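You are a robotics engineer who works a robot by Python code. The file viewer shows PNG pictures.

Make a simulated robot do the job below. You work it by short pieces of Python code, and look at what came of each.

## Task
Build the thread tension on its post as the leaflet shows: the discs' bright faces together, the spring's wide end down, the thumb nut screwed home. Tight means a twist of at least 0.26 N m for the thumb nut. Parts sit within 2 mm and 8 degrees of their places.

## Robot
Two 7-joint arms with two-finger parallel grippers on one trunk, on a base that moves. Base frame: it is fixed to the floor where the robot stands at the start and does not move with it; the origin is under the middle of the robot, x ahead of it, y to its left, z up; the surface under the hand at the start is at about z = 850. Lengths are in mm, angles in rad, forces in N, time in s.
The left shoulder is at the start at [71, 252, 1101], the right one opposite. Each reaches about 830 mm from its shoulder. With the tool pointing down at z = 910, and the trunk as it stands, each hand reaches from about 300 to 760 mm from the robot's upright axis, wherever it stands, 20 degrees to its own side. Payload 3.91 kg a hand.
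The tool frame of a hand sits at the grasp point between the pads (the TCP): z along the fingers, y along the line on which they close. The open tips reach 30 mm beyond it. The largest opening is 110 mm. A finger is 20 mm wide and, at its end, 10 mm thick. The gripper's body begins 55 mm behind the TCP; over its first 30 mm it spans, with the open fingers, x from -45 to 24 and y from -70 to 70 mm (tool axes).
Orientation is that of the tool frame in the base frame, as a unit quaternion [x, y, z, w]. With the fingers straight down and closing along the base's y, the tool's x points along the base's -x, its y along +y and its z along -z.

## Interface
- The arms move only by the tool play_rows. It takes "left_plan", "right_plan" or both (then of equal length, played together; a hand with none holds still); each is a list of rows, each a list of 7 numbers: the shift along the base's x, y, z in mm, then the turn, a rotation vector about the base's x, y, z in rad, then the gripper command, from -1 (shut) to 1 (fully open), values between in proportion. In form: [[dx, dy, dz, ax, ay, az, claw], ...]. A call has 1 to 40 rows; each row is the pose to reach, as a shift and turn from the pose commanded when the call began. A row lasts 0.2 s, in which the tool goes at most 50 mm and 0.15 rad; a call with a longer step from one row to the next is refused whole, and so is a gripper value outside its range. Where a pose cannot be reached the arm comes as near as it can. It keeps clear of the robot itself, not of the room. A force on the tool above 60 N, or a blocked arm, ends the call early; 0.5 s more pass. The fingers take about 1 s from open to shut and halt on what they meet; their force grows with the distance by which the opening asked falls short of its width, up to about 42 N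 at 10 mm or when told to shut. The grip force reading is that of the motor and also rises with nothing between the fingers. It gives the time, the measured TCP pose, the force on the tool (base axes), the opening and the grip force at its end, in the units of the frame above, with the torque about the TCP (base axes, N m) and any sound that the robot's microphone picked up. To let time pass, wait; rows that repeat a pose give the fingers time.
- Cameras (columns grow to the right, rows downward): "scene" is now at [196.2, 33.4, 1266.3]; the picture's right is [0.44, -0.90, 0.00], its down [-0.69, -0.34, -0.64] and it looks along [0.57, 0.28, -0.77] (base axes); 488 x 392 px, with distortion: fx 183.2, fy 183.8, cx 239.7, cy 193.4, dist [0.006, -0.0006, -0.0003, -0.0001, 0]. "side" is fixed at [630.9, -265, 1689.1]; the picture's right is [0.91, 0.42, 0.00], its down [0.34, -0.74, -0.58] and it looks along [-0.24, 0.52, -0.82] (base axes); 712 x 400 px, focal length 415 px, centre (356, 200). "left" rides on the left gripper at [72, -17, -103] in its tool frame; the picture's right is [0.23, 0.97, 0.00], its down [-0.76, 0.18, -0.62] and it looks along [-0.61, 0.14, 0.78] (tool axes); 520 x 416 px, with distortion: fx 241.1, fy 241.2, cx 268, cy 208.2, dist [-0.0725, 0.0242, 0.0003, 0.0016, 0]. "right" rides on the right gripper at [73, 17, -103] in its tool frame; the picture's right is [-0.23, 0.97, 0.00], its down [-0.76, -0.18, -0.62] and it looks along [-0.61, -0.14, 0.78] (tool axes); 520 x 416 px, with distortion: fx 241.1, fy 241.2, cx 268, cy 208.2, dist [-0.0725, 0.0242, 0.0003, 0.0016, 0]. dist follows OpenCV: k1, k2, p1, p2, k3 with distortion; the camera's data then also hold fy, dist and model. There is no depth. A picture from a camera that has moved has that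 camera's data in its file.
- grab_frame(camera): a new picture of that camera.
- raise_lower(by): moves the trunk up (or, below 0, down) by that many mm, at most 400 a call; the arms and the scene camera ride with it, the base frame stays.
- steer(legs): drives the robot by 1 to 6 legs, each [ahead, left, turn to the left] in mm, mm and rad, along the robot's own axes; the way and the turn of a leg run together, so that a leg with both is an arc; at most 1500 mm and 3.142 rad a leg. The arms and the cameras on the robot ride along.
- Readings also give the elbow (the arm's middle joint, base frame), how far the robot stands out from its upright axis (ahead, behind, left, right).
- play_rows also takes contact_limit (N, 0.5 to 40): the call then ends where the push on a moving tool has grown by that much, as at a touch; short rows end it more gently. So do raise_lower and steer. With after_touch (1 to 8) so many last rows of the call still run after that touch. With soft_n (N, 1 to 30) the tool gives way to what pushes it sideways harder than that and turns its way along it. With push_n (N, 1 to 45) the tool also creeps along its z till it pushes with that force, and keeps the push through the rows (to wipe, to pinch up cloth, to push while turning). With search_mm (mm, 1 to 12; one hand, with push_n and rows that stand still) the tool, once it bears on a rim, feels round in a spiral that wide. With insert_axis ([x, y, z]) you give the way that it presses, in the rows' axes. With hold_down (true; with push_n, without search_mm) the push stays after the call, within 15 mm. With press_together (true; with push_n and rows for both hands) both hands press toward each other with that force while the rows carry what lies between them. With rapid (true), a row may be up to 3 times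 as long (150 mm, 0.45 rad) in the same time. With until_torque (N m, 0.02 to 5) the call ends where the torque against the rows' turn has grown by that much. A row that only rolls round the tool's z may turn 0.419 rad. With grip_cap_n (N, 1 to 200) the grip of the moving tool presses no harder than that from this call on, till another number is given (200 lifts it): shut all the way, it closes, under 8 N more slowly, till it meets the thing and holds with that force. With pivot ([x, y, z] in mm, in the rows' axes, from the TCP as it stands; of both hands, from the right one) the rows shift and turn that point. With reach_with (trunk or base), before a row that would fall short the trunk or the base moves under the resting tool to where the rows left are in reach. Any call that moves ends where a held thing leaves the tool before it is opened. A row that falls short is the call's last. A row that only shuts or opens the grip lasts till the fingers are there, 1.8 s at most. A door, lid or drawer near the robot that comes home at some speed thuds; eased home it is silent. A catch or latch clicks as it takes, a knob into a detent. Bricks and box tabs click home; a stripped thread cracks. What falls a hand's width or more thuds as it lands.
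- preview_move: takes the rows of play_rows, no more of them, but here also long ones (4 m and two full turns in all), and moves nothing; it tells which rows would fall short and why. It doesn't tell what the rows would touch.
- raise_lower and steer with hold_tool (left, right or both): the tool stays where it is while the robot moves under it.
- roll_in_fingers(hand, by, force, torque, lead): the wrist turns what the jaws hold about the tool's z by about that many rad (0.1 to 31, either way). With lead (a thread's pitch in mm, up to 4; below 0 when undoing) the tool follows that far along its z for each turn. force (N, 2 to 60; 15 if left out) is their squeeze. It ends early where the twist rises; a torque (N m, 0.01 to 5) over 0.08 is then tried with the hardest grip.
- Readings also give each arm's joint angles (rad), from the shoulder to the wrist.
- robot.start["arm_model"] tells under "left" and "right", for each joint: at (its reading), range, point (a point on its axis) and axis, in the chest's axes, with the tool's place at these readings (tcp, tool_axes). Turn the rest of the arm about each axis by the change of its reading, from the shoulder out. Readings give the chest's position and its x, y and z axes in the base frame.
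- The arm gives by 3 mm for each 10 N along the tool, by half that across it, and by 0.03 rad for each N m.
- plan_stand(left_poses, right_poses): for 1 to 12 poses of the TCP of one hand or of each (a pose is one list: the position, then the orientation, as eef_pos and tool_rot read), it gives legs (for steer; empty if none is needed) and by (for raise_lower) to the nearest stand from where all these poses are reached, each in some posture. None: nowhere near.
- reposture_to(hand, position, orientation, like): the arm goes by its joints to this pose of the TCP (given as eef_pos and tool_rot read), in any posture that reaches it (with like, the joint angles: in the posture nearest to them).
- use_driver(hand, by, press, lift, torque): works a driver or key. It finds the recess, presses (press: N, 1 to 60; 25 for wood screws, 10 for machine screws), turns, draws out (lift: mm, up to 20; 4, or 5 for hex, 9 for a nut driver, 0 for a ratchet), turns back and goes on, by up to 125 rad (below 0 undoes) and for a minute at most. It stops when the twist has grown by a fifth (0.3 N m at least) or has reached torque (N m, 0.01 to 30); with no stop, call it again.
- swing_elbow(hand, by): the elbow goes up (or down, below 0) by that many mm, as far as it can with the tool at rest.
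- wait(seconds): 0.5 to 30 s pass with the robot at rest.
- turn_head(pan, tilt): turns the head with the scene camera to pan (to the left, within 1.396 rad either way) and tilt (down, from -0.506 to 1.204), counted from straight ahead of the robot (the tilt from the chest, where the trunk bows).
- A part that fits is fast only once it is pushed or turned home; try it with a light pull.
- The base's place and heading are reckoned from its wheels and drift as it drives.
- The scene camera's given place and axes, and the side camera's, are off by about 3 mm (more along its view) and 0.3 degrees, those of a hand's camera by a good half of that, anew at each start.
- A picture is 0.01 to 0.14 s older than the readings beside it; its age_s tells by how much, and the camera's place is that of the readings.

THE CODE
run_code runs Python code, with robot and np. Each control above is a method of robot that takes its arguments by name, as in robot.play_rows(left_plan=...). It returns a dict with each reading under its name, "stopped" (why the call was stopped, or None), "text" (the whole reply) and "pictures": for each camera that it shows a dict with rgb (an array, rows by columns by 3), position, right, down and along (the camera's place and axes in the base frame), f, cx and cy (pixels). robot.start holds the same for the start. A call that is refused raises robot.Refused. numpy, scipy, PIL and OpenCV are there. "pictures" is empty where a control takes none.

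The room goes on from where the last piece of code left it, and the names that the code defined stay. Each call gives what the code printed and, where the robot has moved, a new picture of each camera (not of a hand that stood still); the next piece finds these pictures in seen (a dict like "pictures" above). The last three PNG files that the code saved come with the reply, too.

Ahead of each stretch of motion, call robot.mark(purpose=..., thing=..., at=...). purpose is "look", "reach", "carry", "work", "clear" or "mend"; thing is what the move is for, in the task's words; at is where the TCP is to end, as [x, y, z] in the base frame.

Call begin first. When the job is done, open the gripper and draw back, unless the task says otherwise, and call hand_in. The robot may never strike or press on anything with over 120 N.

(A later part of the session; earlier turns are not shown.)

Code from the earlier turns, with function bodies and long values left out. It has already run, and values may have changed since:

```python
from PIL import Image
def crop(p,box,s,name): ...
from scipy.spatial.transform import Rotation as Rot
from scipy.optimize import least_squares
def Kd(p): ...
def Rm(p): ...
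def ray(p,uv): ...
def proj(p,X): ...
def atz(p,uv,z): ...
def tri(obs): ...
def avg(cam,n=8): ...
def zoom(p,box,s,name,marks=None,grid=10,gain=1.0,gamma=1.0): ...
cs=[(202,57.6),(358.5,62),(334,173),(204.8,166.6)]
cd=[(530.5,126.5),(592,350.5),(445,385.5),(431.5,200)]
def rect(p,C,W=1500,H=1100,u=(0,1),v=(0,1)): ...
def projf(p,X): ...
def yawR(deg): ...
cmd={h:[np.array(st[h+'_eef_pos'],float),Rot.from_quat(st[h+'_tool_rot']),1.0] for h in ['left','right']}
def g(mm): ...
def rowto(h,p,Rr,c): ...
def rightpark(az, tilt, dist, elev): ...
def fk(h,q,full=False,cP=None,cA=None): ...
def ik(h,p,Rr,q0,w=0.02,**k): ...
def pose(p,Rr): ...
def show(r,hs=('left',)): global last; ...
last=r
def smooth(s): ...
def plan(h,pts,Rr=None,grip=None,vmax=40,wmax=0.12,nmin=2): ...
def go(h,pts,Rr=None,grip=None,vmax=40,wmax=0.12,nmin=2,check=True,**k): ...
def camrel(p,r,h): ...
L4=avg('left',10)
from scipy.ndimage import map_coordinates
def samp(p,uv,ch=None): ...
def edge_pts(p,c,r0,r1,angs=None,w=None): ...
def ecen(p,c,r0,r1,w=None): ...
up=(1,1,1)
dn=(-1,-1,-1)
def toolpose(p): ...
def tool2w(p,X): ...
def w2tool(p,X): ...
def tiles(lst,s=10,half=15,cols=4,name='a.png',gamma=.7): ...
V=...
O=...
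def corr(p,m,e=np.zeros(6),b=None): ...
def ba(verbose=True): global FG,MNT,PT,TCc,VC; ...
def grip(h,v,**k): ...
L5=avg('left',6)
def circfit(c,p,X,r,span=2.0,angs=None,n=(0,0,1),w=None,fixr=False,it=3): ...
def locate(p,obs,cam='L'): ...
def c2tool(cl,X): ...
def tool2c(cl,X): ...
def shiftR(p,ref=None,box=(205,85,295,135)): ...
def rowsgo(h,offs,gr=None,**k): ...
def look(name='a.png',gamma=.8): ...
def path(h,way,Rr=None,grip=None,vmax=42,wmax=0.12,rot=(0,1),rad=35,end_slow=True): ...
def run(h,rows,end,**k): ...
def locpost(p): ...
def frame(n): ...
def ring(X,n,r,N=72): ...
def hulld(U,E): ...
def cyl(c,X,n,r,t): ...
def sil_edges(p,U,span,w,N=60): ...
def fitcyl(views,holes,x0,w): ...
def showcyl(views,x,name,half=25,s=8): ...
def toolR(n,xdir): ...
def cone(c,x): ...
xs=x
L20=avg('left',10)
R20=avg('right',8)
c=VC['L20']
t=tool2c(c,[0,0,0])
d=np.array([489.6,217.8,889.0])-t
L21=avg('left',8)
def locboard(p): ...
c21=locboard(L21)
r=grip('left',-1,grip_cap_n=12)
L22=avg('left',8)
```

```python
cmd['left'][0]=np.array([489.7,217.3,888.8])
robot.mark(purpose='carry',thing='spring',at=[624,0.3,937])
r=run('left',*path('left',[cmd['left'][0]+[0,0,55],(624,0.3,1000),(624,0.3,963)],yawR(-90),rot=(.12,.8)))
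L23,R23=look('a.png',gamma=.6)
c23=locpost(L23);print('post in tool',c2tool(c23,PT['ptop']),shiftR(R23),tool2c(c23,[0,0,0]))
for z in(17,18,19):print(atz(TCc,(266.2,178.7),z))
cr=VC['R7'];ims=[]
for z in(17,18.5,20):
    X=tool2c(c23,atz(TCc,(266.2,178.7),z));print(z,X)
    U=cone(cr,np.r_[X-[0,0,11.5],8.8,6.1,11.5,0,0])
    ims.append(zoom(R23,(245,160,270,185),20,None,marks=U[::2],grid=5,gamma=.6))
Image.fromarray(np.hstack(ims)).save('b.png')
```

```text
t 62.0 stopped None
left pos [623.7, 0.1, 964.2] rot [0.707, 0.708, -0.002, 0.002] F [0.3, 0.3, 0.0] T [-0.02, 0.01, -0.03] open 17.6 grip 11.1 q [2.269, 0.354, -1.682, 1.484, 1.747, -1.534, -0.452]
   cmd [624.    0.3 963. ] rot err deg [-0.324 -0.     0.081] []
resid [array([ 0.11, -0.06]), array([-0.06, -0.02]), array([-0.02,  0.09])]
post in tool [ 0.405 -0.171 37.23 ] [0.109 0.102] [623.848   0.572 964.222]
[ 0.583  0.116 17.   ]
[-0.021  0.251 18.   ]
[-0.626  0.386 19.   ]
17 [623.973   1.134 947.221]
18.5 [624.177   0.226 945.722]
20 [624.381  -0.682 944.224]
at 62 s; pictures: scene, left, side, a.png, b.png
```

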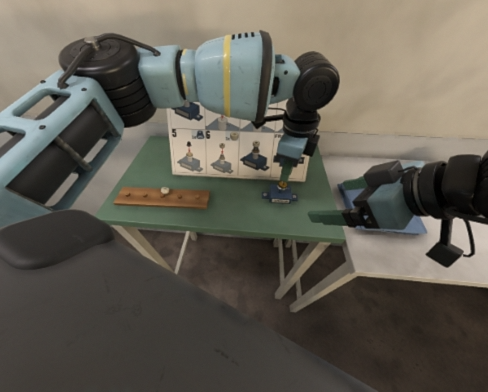

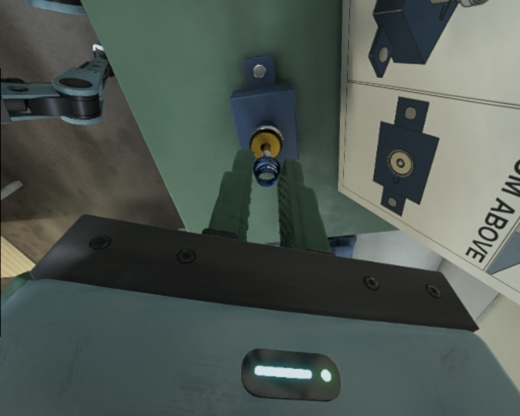

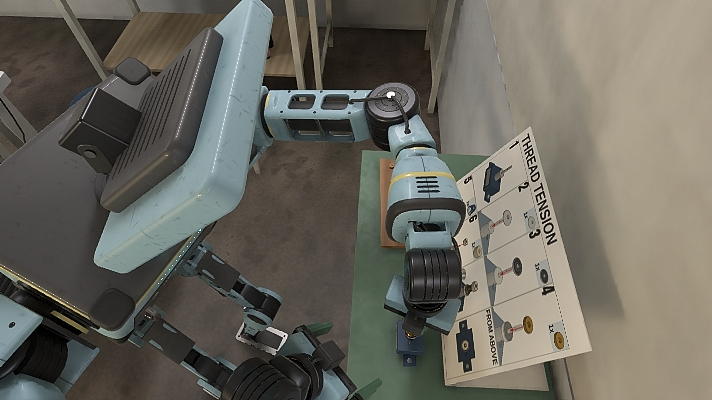

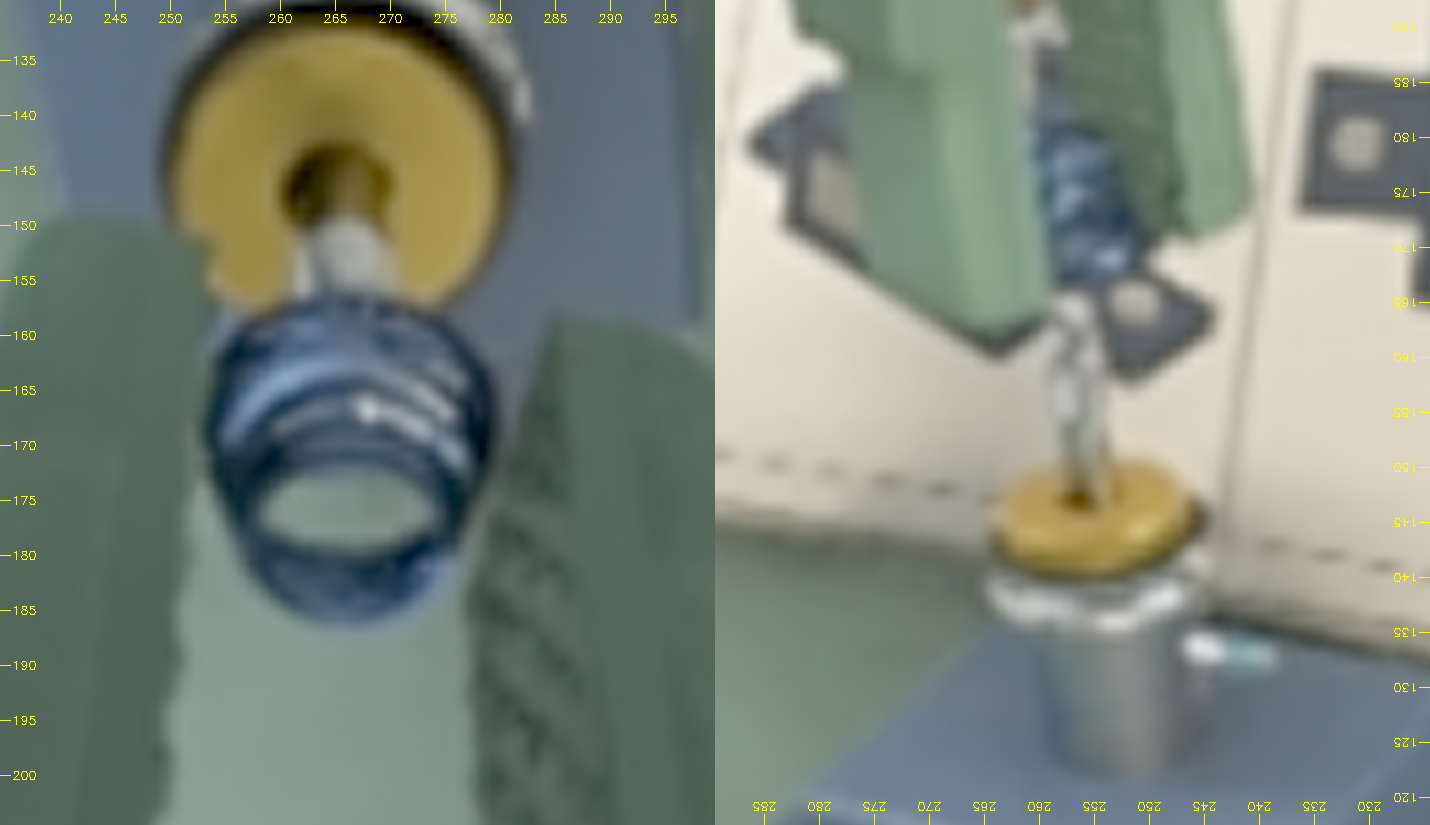

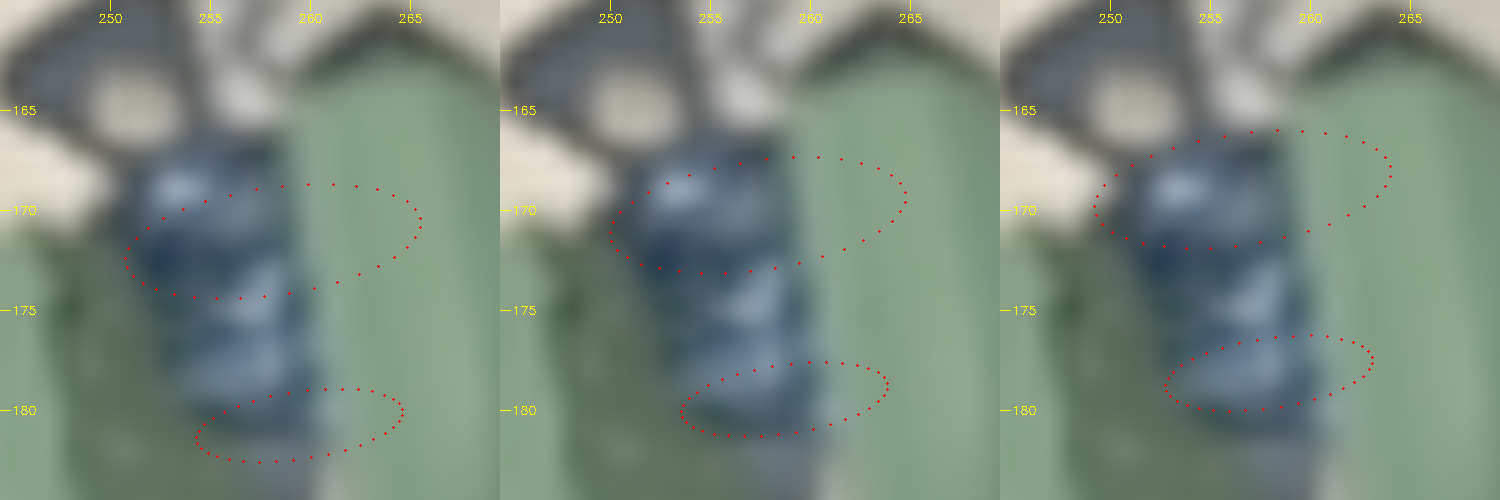

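```python
r=rowsgo('left',[(-.2,.7,-z) for z in (2,5.5,9.5,13,16,19,22,25,27.2,28.5)],contact_limit=5)
L24,R24=look(gamma=.6);print(c2tool(locpost(L24),PT['pbase']))
# nut pose, with the newer views
V['L21']=(L21,'L',1);O['nut']['L21']=ecen(L21,(414,101),2,11,up)[0]
tiles([(L21,(397,61)),(L20,O['pinN']['L20']),(L21,(268,204)),(L21,(322.5,144.5)),(L21,O['nut']['L21']),(L20,O['nut']['L20']),(L5,O['pinN']['L5']),(L4,O['pinN']['L4'])],name='b.png')
zoom(L21,(365,35,450,125),12,'c.png',gamma=.6)
```

```text
t 64.4 stopped None
left pos [622.8, 0.3, 935.5] rot [0.707, 0.708, -0.001, 0.003] F [-0.4, 0.5, 3.2] T [0.01, -0.01, -0.03] open 17.6 grip 10.8 q [2.222, 0.36, -1.698, 1.497, 1.703, -1.496, -0.443]
resid [array([ 0.02, -0.04]), array([-0.05, -0.02]), array([-0.05,  0.  ])]
[-0.109  0.203 41.347]
at 64 s; pictures: scene, left, side, a.png, b.png, c.png
```

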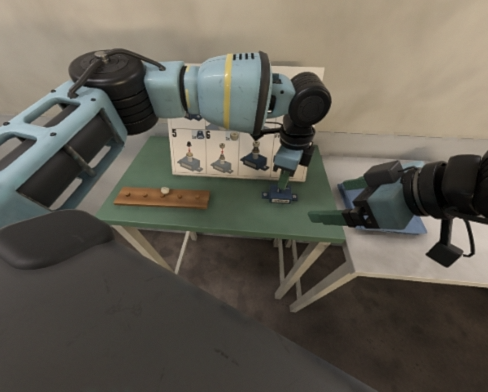

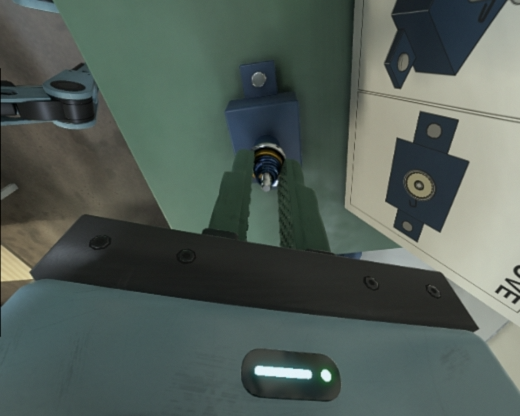

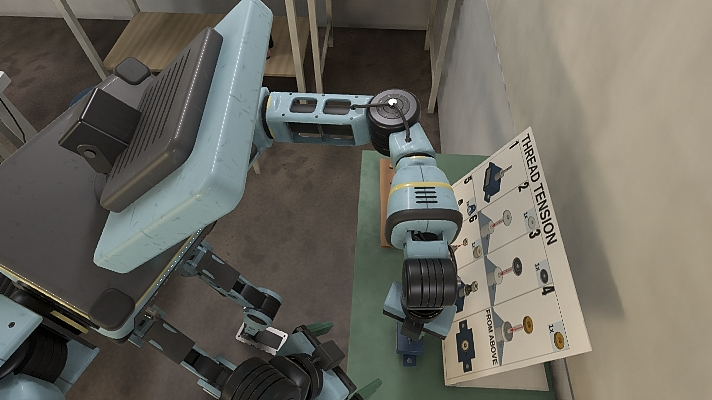

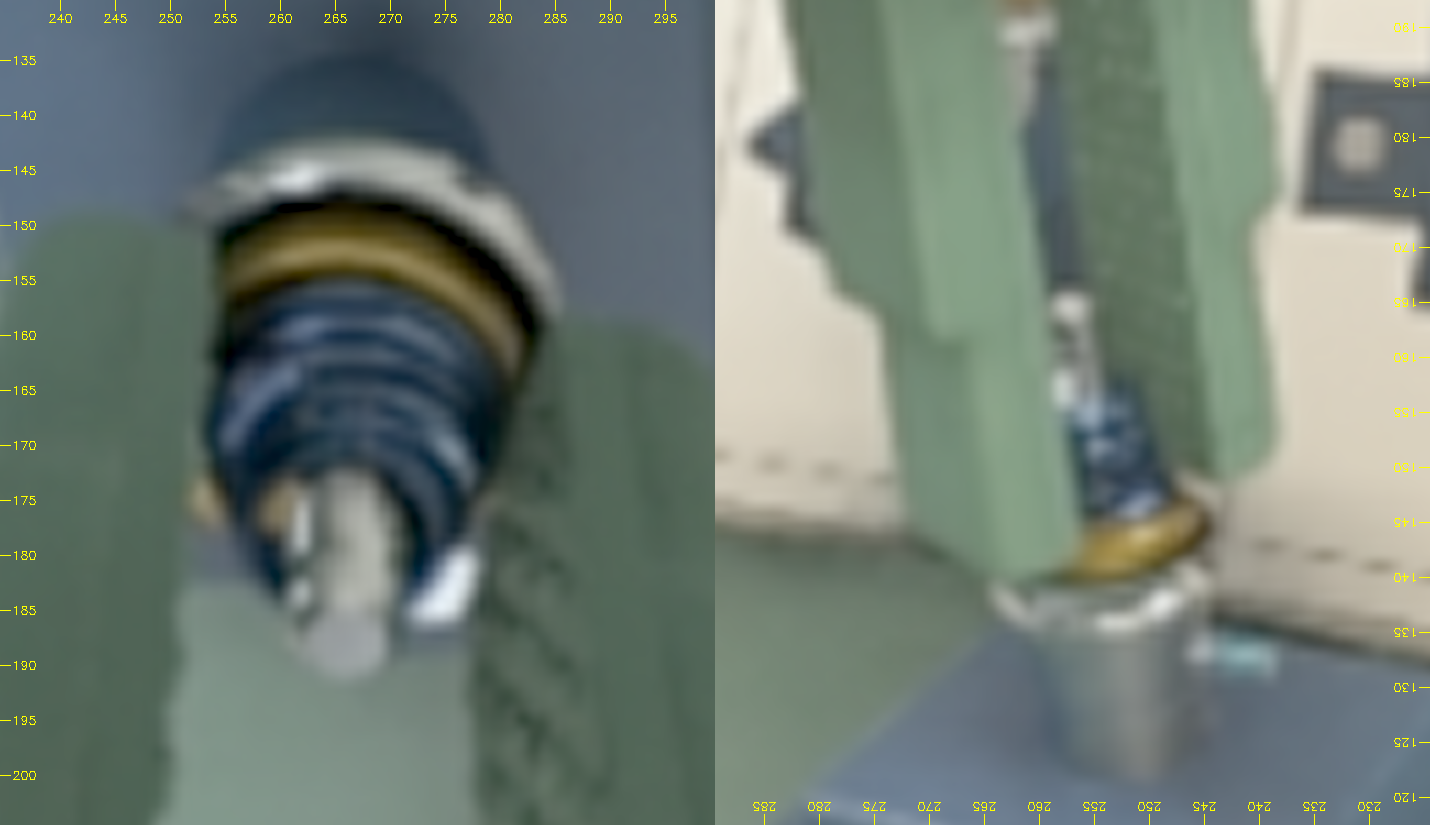

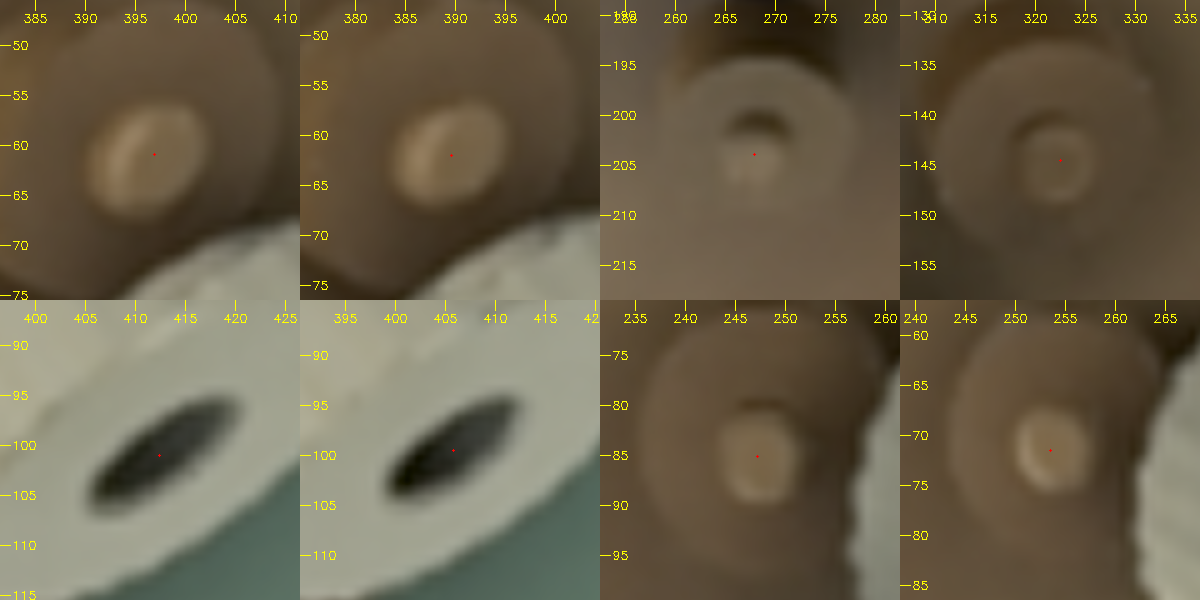

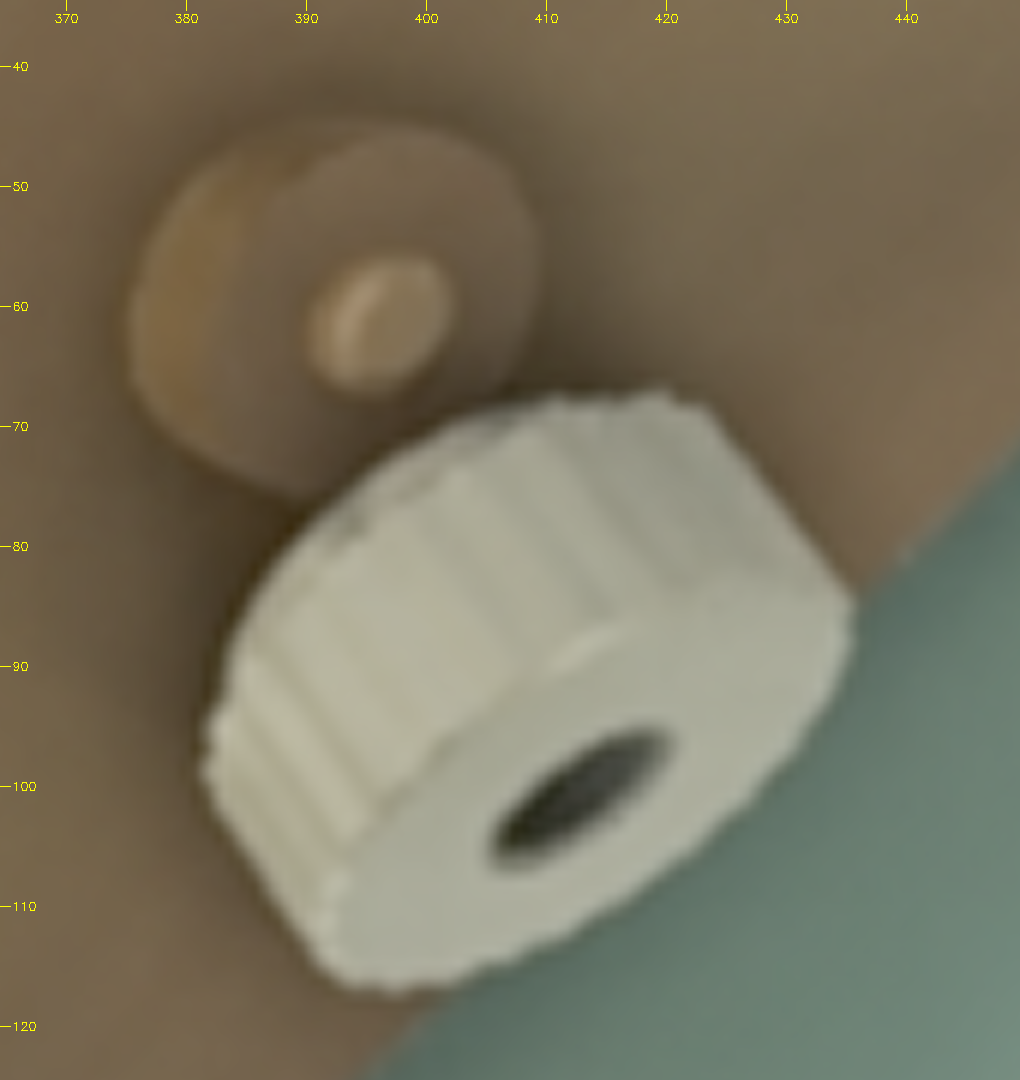

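```python
O['pinN']['L21']=(397,61.4);O['pinN']['L20']=(390.3,62);O['pinS']['L21']=(267.8,204.6);O['bright']['L21']=(322.4,145);O['nut']['L21']=(412.7,101.1)
ba(False);print(PT['nut'],PT['pinN'],PT['ptop'],PT['pbase'])
vn={v:VC[v] for v in('L21','L20','L4','L5','L3','L1','R0')}
def nutm(c,x):
    n=frame([x[3],x[4],1])[2];X=x[:3];r_,t_,ch=x[5:8]
    return projf(c,np.vstack([ring(X,n,r_-ch),ring(X-n*ch,n,r_),ring(X-n*(t_-ch),n,r_),ring(X-n*t_,n,r_-ch)]))
def holem(c,x): return projf(c,ring(x[:3],[x[3],x[4],1],x[8]))
x=np.r_[PT['nut'],.65,.02,10.5,10,.6,3.1]
for span in(2.5,2,1.5):
    E={v:sil_edges(c,nutm(c,x),span,(.3,1,1)) for v,c in vn.items()}
    H={v:sil_edges(vn[v],holem(vn[v],x),span,(-1,-1,-1),N=24) for v in('L21','L20','L4','L5')}
    s=least_squares(lambda x:np.concatenate([hulld(nutm(c,x),E[v]) for v,c in vn.items()]+[hulld(holem(vn[v],x),H[v]) for v in H]),x,loss='cauchy',f_scale=.3,x_scale='jac');x=s.x
xn=x;nn=frame([x[3],x[4],1])[2];print(x,nn,np.degrees(np.arccos(nn[2])),np.median(np.abs(s.fun)))
ims=[]
for v,c in list(vn.items())[:6]:
    U=np.vstack([nutm(c,x),holem(c,x)]);u,v_=U.mean(0).round().astype(int);ims.append(zoom(c,(u-32,v_-32,u+32,v_+32),7,None,marks=U[::2],gamma=.6))
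Image.fromarray(np.vstack([np.hstack(ims[:3]),np.hstack(ims[3:])])).save('a.png')
Ct=np.array([tri([(VC['S0'],np.array(a)),(VC['D'],np.array(b))])[0] for a,b in zip(cs,cd)]);print(Ct)
Q=np.vstack([Ct[:2],PT['leafL'],PT['leafR'],PT['lfA'],PT['lfB']]);q0=Q.mean(0);ln=np.linalg.svd(Q-q0)[2][2];ln*=np.sign(ln[2]);print(ln,(Q-q0)@ln)
def clear(p,Rr):
    box=np.array([[x,y,z] for x in(-45,24) for y in(-70,70) for z in(-55,-125)])
    return round(((Rr.apply(box)+p-q0)@ln).min(),1),round((Rr.apply([0,0,-190])+p-q0)@ln,1)
for yw in(0,8,15,22):
    Rn=toolR(nn,[-nn[0],-nn[1],0]);Rn=Rot.from_rotvec(nn*np.radians(yw))*Rn
    Pn=xn[:3]-Rn.apply([0,0,21.5])
    print(yw,Pn,clear(Pn,Rn),'tips z',[(Rn.apply([[x,y,30] for x in(-10,10) for y in ys])+Pn)[:,2].min().round(1) for ys in((-15,15),(-25,25))])
```

```text
[487.036 300.115 874.321] [468.079 299.124 869.592] [623.698   0.898 927.012] [623.532   1.156 894.558]
[486.999 299.963 874.48    0.679   0.015  10.516   9.845   0.437   3.305] [0.562 0.012 0.827] 34.19648204790505 0.16733245597893642
[[ 699.016  394.049 1113.152]
 [ 856.989    4.43  1111.554]
 [ 715.897  -53.2    852.024]
 [ 557.528  338.814  852.155]]
[-0.796 -0.324  0.512] [ 0.223 -0.223 -0.219  0.217 -0.02   0.023]
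0 [499.079 300.222 892.263] (np.float64(8.8), np.float64(71.3)) tips z [np.float64(861.8), np.float64(861.8)]
8 [499.079 300.222 892.263] (np.float64(16.8), np.float64(71.3)) tips z [np.float64(860.7), np.float64(859.9)]
15 [499.079 300.222 892.263] (np.float64(24.7), np.float64(71.3)) tips z [np.float64(859.8), np.float64(858.4)]
22 [499.079 300.222 892.263] (np.float64(23.2), np.float64(71.3)) tips z [np.float64(859.1), np.float64(857.0)]
at 64 s; pictures: a.png
```

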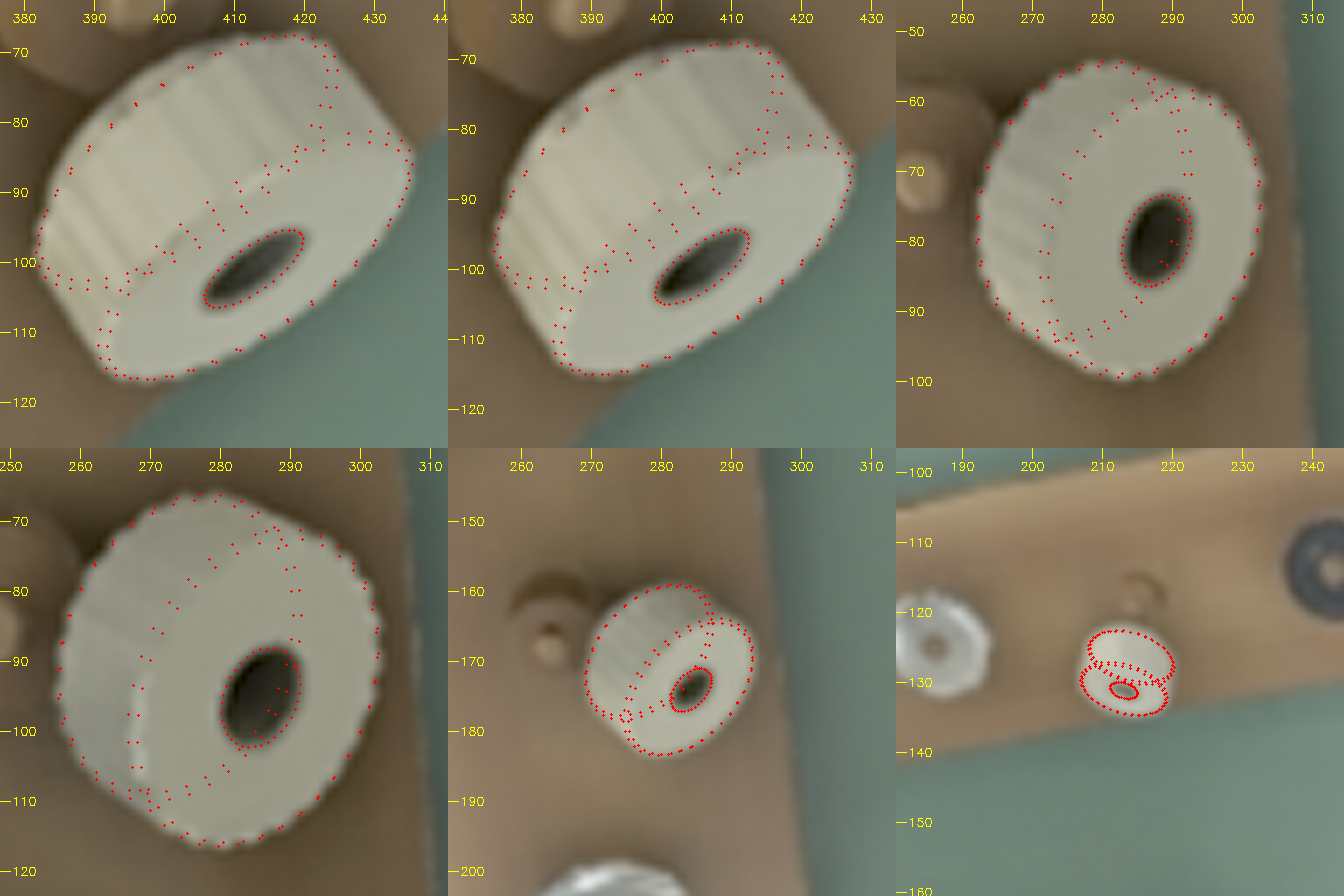

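```python
Rn=Rot.from_rotvec(nn*np.radians(12))*toolR(nn,[-nn[0],-nn[1],0]);Pn=xn[:3]-Rn.apply([0,0,22])
rows,end=path('left',[cmd['left'][0]+[0,0,50],Pn+nn*45+[-6,0,4],Pn],Rn,grip=g(30),rot=(.12,.88))
print(len(rows),robot.preview_move(left_plan=rows)['text'])
print([clear(cmd['left'][0]+np.array(w[:3]),Rot.from_rotvec(w[3:6])*cmd['left'][1]) for w in rows])
chestP=np.array(last['chest position']); chestA=np.array(last['chest axes'])
for q3 in(-1.5,-1.8,-2.1,-2.4):
    q,e=ik('left',Pn,Rn,np.array([2.3-.6*(q3+1.8),1,q3,1.6,1.3,-1.9,1]),w=.5);pts,ax=fk('left',q,True)[2:];print(q,round(e,2),pts[3],(pts[3]-q0)@ln,ax[5]@ln)
```

```text
Traceback (most recent call last):
  File "code43", line 4, in <module>
    print(len(rows),robot.preview_move(left_plan=rows)['text'])
                    ~~~~~~~~~~~~~~~~~~^^^^^^^^^^^^^^^^
Refused: the rows must be a list of 1 to 40 entries
at 64 s; pictures: none, as the robot has not moved
```

```python
rows,end=path('left',[cmd['left'][0]+[0,0,50],Pn+nn*45+[-6,0,4],Pn],Rn,grip=g(30),rot=(.025,.96),wmax=.145)
print(len(rows),robot.preview_move(left_plan=rows)['text'])
print(np.array([np.r_[cmd['left'][0]+np.array(w[:3]),np.linalg.norm(w[3:6]),clear(cmd['left'][0]+np.array(w[:3]),Rot.from_rotvec(w[3:6])*cmd['left'][1])] for w in rows]))
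chestP=np.array(last['chest position']); chestA=np.array(last['chest axes'])
for q3 in(-1.5,-1.8,-2.1,-2.4):
    q,e=ik('left',Pn,Rn,np.array([2.3-.6*(q3+1.8),1,q3,1.6,1.3,-1.9,1]),w=.5);pts,ax=fk('left',q,True)[2:];print(q,round(e,2),pts[3],(pts[3]-q0)@ln,ax[5]@ln)
```

```text
26 every row is in reach
[[623.8     1.    935.614   0.     61.    193.6  ]
 [623.8     1.    939.15    0.     62.8   195.4  ]
 [623.8     1.    945.311   0.     66.    198.6  ]
 [623.8     1.    954.195   0.018  70.3   202.8  ]
 [623.578   1.633 965.754   0.062  75.7   207.8  ]
 [620.897   9.275 976.911   0.129  80.5   211.5  ]
 [615.521  24.601 979.948   0.216  80.9   209.9  ]
 [609.296  42.347 977.52    0.32   78.9   204.3  ]
 [602.452  61.859 974.227   0.437  71.1   196.9  ]
 [595.075  82.888 970.677   0.566  61.4   188.1  ]
 [587.288 105.086 966.93    0.702  52.3   177.9  ]
 [579.223 128.078 963.048   0.843  44.1   166.6  ]
 [571.017 151.472 959.099   0.987  37.2   154.5  ]
 [562.811 174.866 955.15    1.129  31.9   142.   ]
 [554.746 197.858 951.269   1.267  28.2   129.6  ]
 [546.959 220.056 947.522   1.398  26.    117.8  ]
 [539.582 241.086 943.972   1.519  25.1   106.9  ]
 [532.738 260.598 940.678   1.627  25.1    97.2  ]
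 [526.328 278.09  937.145   1.719  25.6    89.   ]
 [519.543 291.84  930.663   1.791  25.7    82.1  ]
 [512.857 299.321 920.784   1.842  24.5    76.9  ]
 [507.706 300.462 910.514   1.868  23.6    73.9  ]
 [503.942 300.357 902.468   1.871  22.5    72.6  ]
 [501.331 300.283 896.888   1.871  21.8    71.9  ]
 [499.833 300.241 893.686   1.871  21.3    71.4  ]
 [499.36  300.228 892.677   1.871  21.2    71.3  ]]
[ 1.952  1.048 -1.551  1.644  1.859 -1.961  0.887] 0.0 [ 336.871  450.475 1079.69 ] 252.95521369093117 0.8354261369443032
[ 2.032  1.046 -1.659  1.644  1.891 -1.92   0.874] 0.0 [ 338.346  450.268 1091.602] 257.9494497995676 0.8278285776649114
[ 2.239  1.021 -1.947  1.644  1.979 -1.811  0.83 ] 0.0 [ 343.252  446.367 1123.897] 271.8489062027418 0.8026845647254632
[ 2.363  0.987 -2.127  1.644  2.041 -1.738  0.795] 0.0 [ 347.304  440.901 1145.446] 281.4305547136893 0.7814402902488086
at 64 s; pictures: scene, side
```

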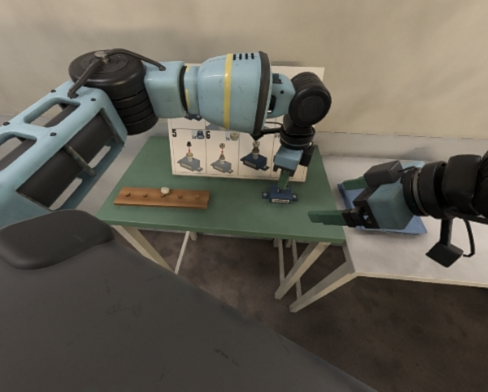

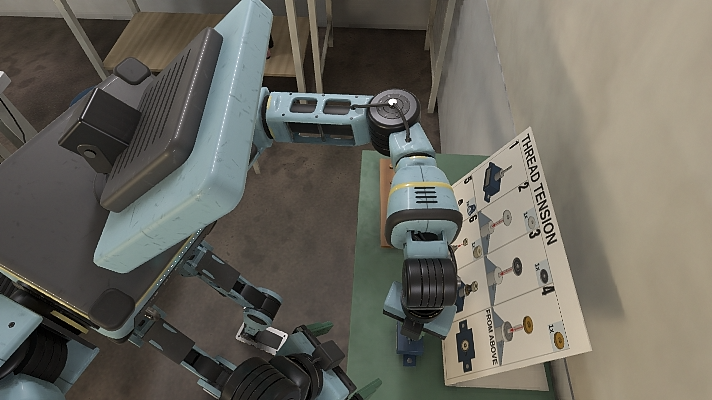

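```python
Dn=avg('side',3);cD=corr(Dn,MNT['D'])
P_,Rt,pts,ax=fk('left',np.array(last['left_joint angles']),True);w_=np.array(last['left_eef_pos'])+[0,0,190]
M=np.vstack([ring(w_+ax[5]*s,ax[5],40,36) for s in(-42,42)]+[cmd['left'][1].apply([[x,y,z] for x in np.linspace(-45,24,8) for y in(-70,70) for z in(-55,-85)])+last['left_eef_pos']])
zoom(Dn,(370,160,490,350),6,'a.png',marks=projf(cD,M),gamma=.6)
```

```text
at 64 s; pictures: a.png
```

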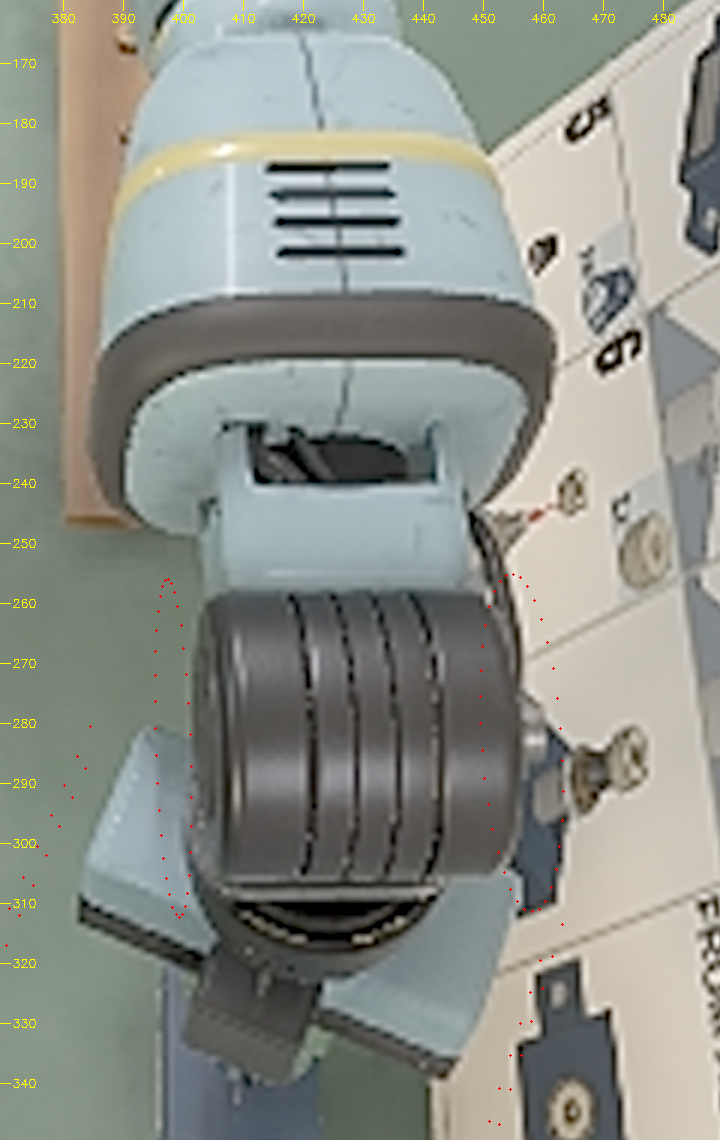

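```python
robot.mark(purpose='clear',thing='spring',at=list(map(float,cmd['left'][0])))
r=grip('left',g(31))
robot.mark(purpose='reach',thing='thumb nut',at=list(map(float,Pn)))
r=run('left',*path('left',[cmd['left'][0]+[0,0,50],Pn+nn*48+[-6,0,4],Pn+nn*10],Rn,rot=(.025,.97),wmax=.145))
L25=avg('left',10);R25=avg('right',8)
c=corr(L25,MNT['L']);print(toolpose(L25)[0])
zoom(L25,(180,110,360,220),7,'a.png',gamma=0.6,marks=np.vstack([nutm(c,xn)[::2],holem(c,xn)[::4],projf(c,[PT['pinN'],PT['bright'],PT['dark']])]))
Image.fromarray(zoom(R25,(225,118,290,173),11,None,grid=5)[::-1,::-1]).save('b.png')
```

```text
t 65.0 stopped None
left pos [624.7, 0.7, 934.2] rot [0.707, 0.708, 0.0, -0.003] F [-0.5, 0.7, 0.8] T [-0.02, -0.03, 0.0] open 31.1 grip 0.1 q [2.22, 0.354, -1.7, 1.491, 1.705, -1.503, -0.443]
t 70.5 stopped None
left pos [504.7, 300.1, 902.2] rot [-0.11, 0.95, 0.028, -0.292] F [0.1, -0.6, 0.5] T [0.0, -0.02, -0.02] open 31.1 grip 0.0 q [2.299, 0.998, -2.011, 1.62, 2.011, -1.803, 0.81]
   cmd [504.979 300.348 900.948] rot err deg [ 0.048 -0.091 -0.032] []
[504.938 301.283 902.789]
at 71 s; pictures: scene, left, side, a.png, b.png
```

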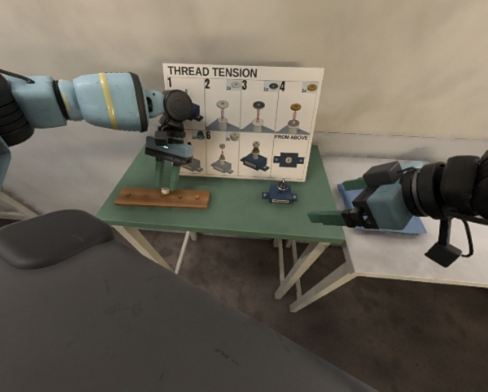

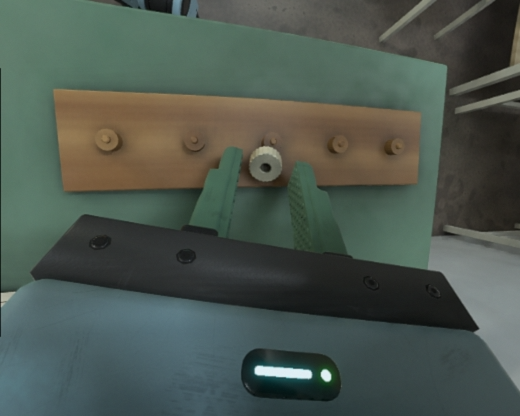

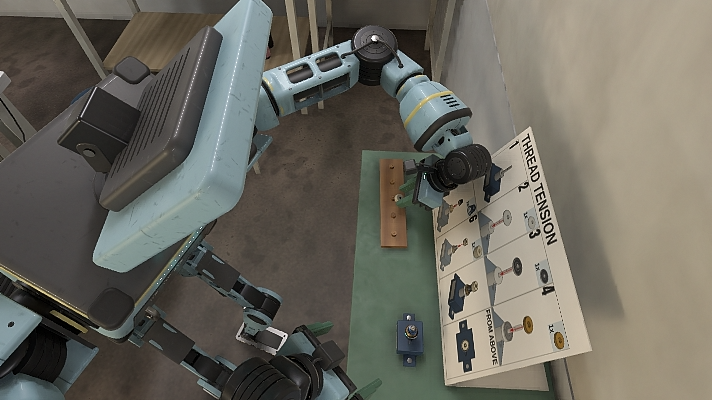

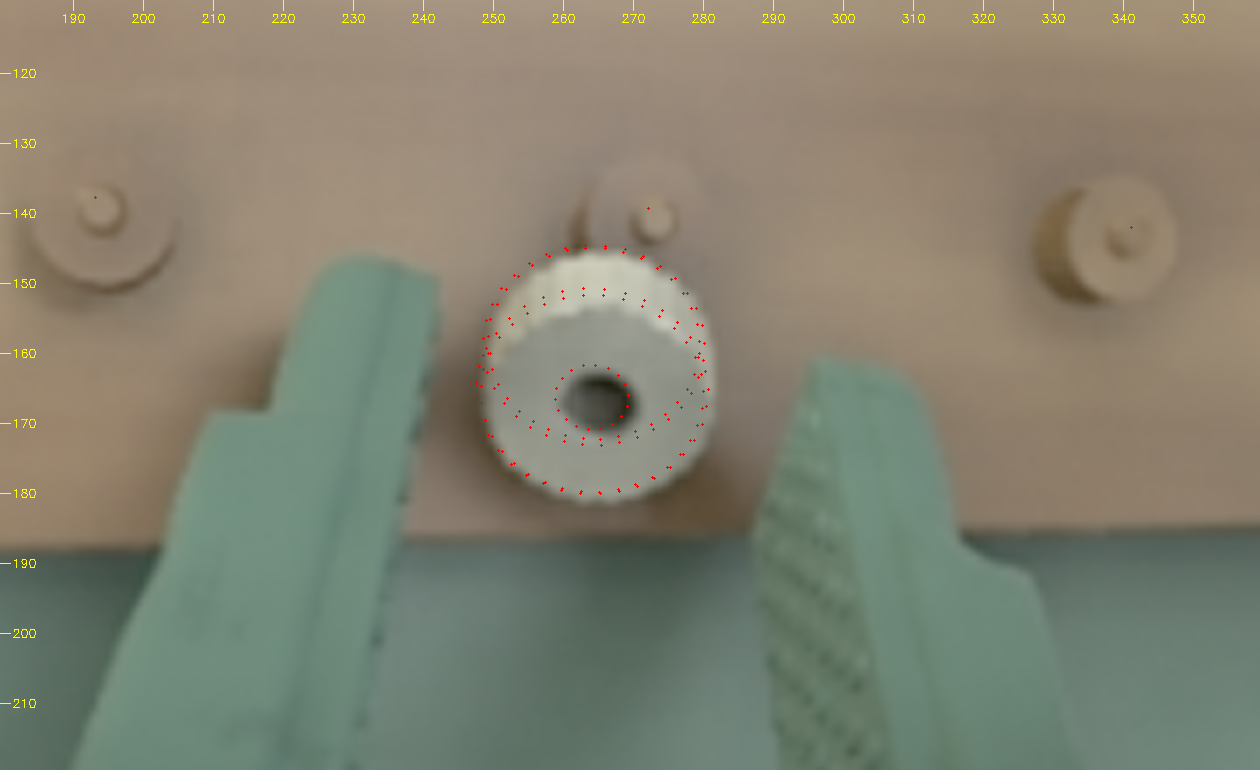

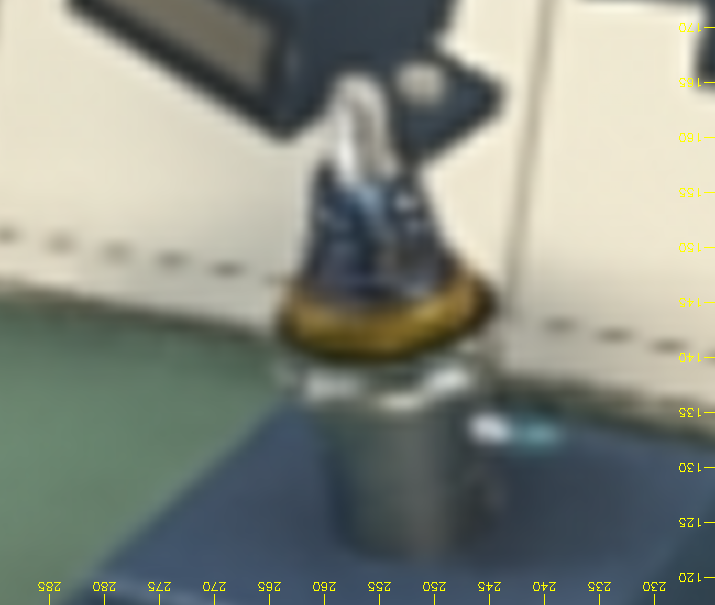

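```python
V['L25']=(L25,'L',1);O['nut']['L25']=ecen(L25,(265,167.3),2,8,up)[0];O['pinN']['L25']=(272.8,140.6);O['bright']['L25']=(193.8,139.3);O['dark']['L25']=(341.2,143.2)
ba(False);c=VC['L25'];print([(projf(c,PT[k])[0]-O[k]['L25']).round(2) for k in('nut','pinN','bright','dark')],PT['nut'])
vn={v:VC[v] for v in('L25','L21','L20','L4','L5','L3','L1','R0')}
x=xn.copy()
for span in(2,1.5):
    E={v:sil_edges(c_,nutm(c_,x),span,(.3,1,1)) for v,c_ in vn.items()}
    H={v:sil_edges(vn[v],holem(vn[v],x),span,(-1,-1,-1),N=24) for v in('L25','L21','L20','L4','L5')}
    s=least_squares(lambda x:np.concatenate([hulld(nutm(c_,x),E[v]) for v,c_ in vn.items()]+[hulld(holem(vn[v],x),H[v]) for v in H]),x,loss='cauchy',f_scale=.3,x_scale='jac');x=s.x
xn=x;n2=frame([x[3],x[4],1])[2];print(x,n2)
wt=c2tool(c,xn[:3]);print(wt,c2tool(c,PT['nut']),'axis in tool',c2tool(c,xn[:3]+n2)-wt)
d=Rn.apply(wt-[0,0,22.2]);print(d,tool2c(c,[-10,-25,30])+d)
```

```text
[array([-0.27,  0.33]), array([-0.01, -0.11]), array([ 0.12, -0.22]), array([ 0.09, -0.09])] [486.952 300.342 874.316]
[486.915 300.224 874.462   0.678   0.016  10.506   9.737   0.394   3.276] [0.561 0.013 0.828]
[-1.157 -0.437 33.46 ] [-1.293 -0.345 33.559] axis in tool [-0.001 -0.001 -1.   ]
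[ -5.313  -0.3   -10.001] [495.428 278.029 859.666]
at 71 s; pictures: none, as the robot has not moved
```

```python
r=rowsgo('left',[d*s for s in(.22,.56,.86,1)],contact_limit=4)
L26=avg('left',8);xt=np.r_[0,0,22.2,0,0,xn[5:]]
def nuttool(X): return np.vstack([ring(X,[0,0,1],10.4,36),ring(np.array(X)+[0,0,9.7],[0,0,1],10.4,36),ring(X,[0,0,1],3.28,18)])
zoom(L26,(225,135,305,210),8,'a.png',gamma=0.6,marks=projf(TCc,nuttool([0,0,22.2])))
h=ecen(L26,projf(TCc,[0,0,22.2])[0],2,9,up);wt=atz(TCc,h[0],22.2);print(h,wt)
if not r['stopped'] and abs(wt[0])<0.8:
    r=grip('left',-1,grip_cap_n=20)
    L27=avg('left',8);zoom(L27,(225,135,305,210),8,'b.png',gamma=0.6,marks=projf(TCc,nuttool([0,0,22.2])))
    h=ecen(L27,h[0],2,9,up);print(h,atz(TCc,h[0],22.2))
```

```text
t 71.7 stopped None
left pos [499.8, 300.2, 892.7] rot [-0.11, 0.95, 0.027, -0.292] F [1.4, 1.3, 1.7] T [-0.03, -0.03, 0.02] open 31.0 grip 0.2 q [2.283, 1.009, -2.012, 1.639, 1.998, -1.784, 0.813]
(array([265.787, 173.469]), array([ 9.177, 11.257])) [ 1.124 -0.278 22.2  ]
at 72 s; pictures: scene, left, side, a.png
```

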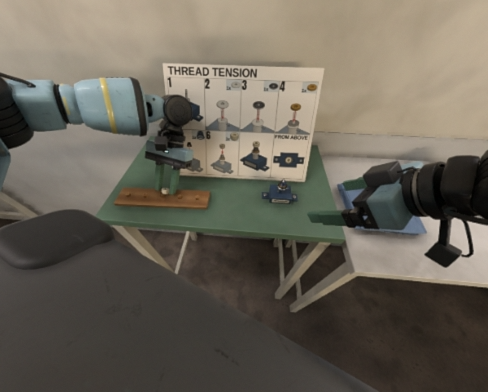

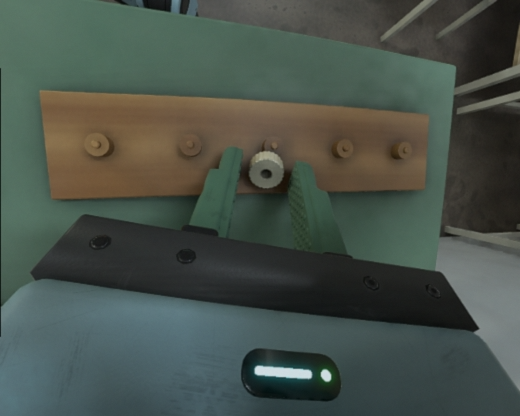

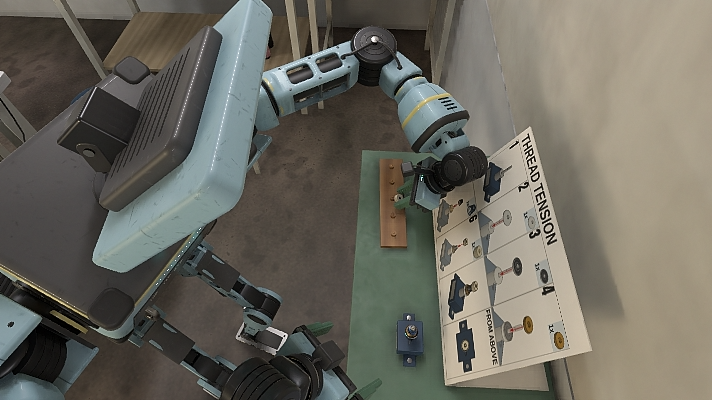

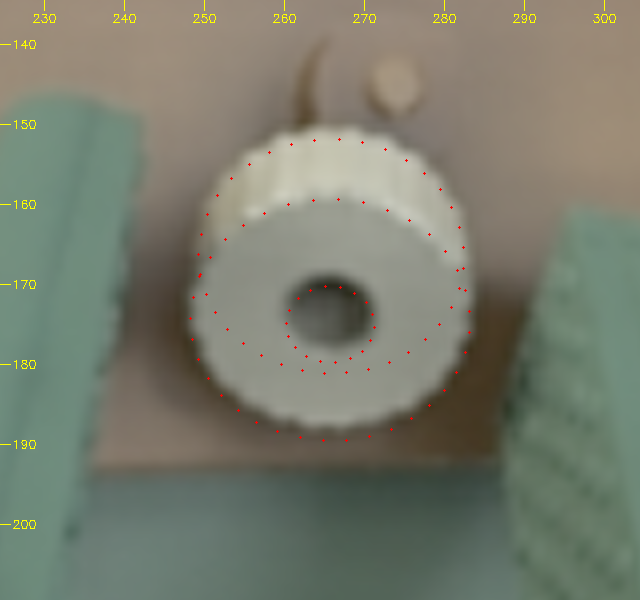

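```python
def track(pa,ca,pb,cb,X,half=7,n=(0,0,1)):
    """follow a small flat patch at X from picture a to picture b"""
    a,b,n=frame(n);gq=np.arange(-half,half+.01,.4);G=np.array(X)+gq[:,None,None]*a+gq[None,:,None]*b;G=G.reshape(-1,3);G=G[np.linalg.norm(G-X,axis=1)<=half]
    A_=samp(pa,projf(ca,G)).sum(-1);A_=(A_-A_.mean())/A_.std();U=projf(cb,G)
    im=pb['rgb'].astype(float).sum(-1)
    def f(d):
        B=map_coordinates(im,[U[:,1]+d[1],U[:,0]+d[0]],order=1);return (B-B.mean())/B.std()-A_
    best=min(((np.sum(f((i,j))**2),i,j) for i in np.arange(-3,3.1,.5) for j in np.arange(-3,3.1,.5)))
    s=least_squares(f,best[1:],diff_step=None);return projf(cb,X)[0]+s.x,1-np.mean(s.fun**2)/2
c25=VC['L25'];c=corr(L26,MNT['L']);obs=[]
for uv in[(105,138.5),(193.8,139.3),(341.2,143.2),(398,146)]:
    X=atz(c25,uv,868);u,q=track(L25,c25,L26,c,X,8);print(X,u,q);obs.append((X,u))
obs.append((atz(c25,O['nut']['L25'],874.4),h[0]))
c26=locate(L26,obs);print([(projf(c26,X)[0]-u).round(2) for X,u in obs]);wt=c2tool(c26,xn[:3]);print(wt,tool2c(c26,[-10,-25,30]))
wt=atz(TCc,h[0],wt[2]);print(wt)
```

```text
[507.83  207.232 868.   ] [ 94.647 143.347] 0.9784284086532041
[487.888 253.468 868.   ] [189.786 143.776] 0.9328732324104749
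[447.987 346.218 868.   ] [345.8   147.495] 0.9429357797097605
[428.731 391.814 868.   ] [405.106 149.951] 0.9669093823255359
[array([-0.03,  0.01]), array([-0.02,  0.08]), array([ 0.12, -0.15]), array([-0.  ,  0.06]), array([ 0.03, -0.07])]
[ 0.396 -0.334 23.211] [496.311 278.463 860.292]
[ 0.541 -0.149 23.211]
at 72 s; pictures: none, as the robot has not moved
```

```python
d=Rn.apply([.45,-.1,0])
r=rowsgo('left',[d]*4,gr=-1,grip_cap_n=20)
L27=avg('left',8);zoom(L27,(225,135,305,210),8,'b.png',gamma=0.6,marks=projf(TCc,nuttool([0,0,23.2])))
h=ecen(L27,h[0],2,9,up);print(h,atz(TCc,h[0],23.2))
assert 19<r['left_opening']<21.8 and r['left_finger_force']>12
robot.mark(purpose='carry',thing='thumb nut',at=[623.9,0.5,962])
r=run('left',*path('left',[cmd['left'][0]+nn*40+[-10,0,12],(623.9,0.5,1008),(623.9,0.5,971)],yawR(-90),rot=(.03,.96),wmax=.145))
L28,R28=look('a.png',gamma=.7)
c28=locpost(L28);print('post in tool',c2tool(c28,PT['ptop']),shiftR(R28),tool2c(c28,[0,0,0]))
h=ecen(L28,h[0],2,9,up);print(h,atz(TCc,h[0],23.2))
cr=VC['R7'];ims=[]
for z in(22.5,23.5,24.5):
    X=tool2c(c28,atz(TCc,h[0],z));print(z,X)
    U=np.vstack([cyl(cr,X,[0,0,1],10.4,9.7)[::2],projf(cr,ring(X,[0,0,1],3.3,12))])+shiftR(R28)
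    ims.append(zoom(R28,(245,160,270,190),20,None,marks=U,grid=5,gamma=.8))
Image.fromarray(np.hstack(ims)).save('c.png')
```

```text
t 73.3 stopped None
left pos [499.7, 300.1, 892.3] rot [-0.111, 0.95, 0.025, -0.291] F [-0.5, -0.3, 0.4] T [0.03, -0.02, 0.0] open 21.2 grip 20.5 q [2.281, 1.011, -2.011, 1.639, 2.0, -1.782, 0.813]
(array([267.656, 173.124]), array([ 9.084, 10.992])) [ 1.037  0.881 23.2  ]
t 79.1 stopped None
left pos [626.1, -0.3, 972.5] rot [0.707, 0.707, 0.001, -0.003] F [0.2, -0.1, -0.1] T [-0.04, 0.01, -0.04] open 21.2 grip 20.6 q [2.271, 0.349, -1.667, 1.475, 1.747, -1.56, -0.452]
   cmd [623.9   0.5 971. ] rot err deg [ 0.324  0.162 -0.   ] []
resid [array([-0.03, -0.16]), array([-0.08,  0.05]), array([0.04, 0.13])]
post in tool [ 0.402 -0.447 45.308] [0.132 0.119] [624.285   0.467 972.163]
(array([267.328, 173.786]), array([ 9.722, 10.903])) [ 0.548  0.796 23.2  ]
22.5 [624.918   1.506 949.664]
23.5 [625.049   0.933 948.662]
24.5 [625.18    0.36  947.659]
at 79 s; pictures: scene, left, side, b.png, a.png, c.png
```

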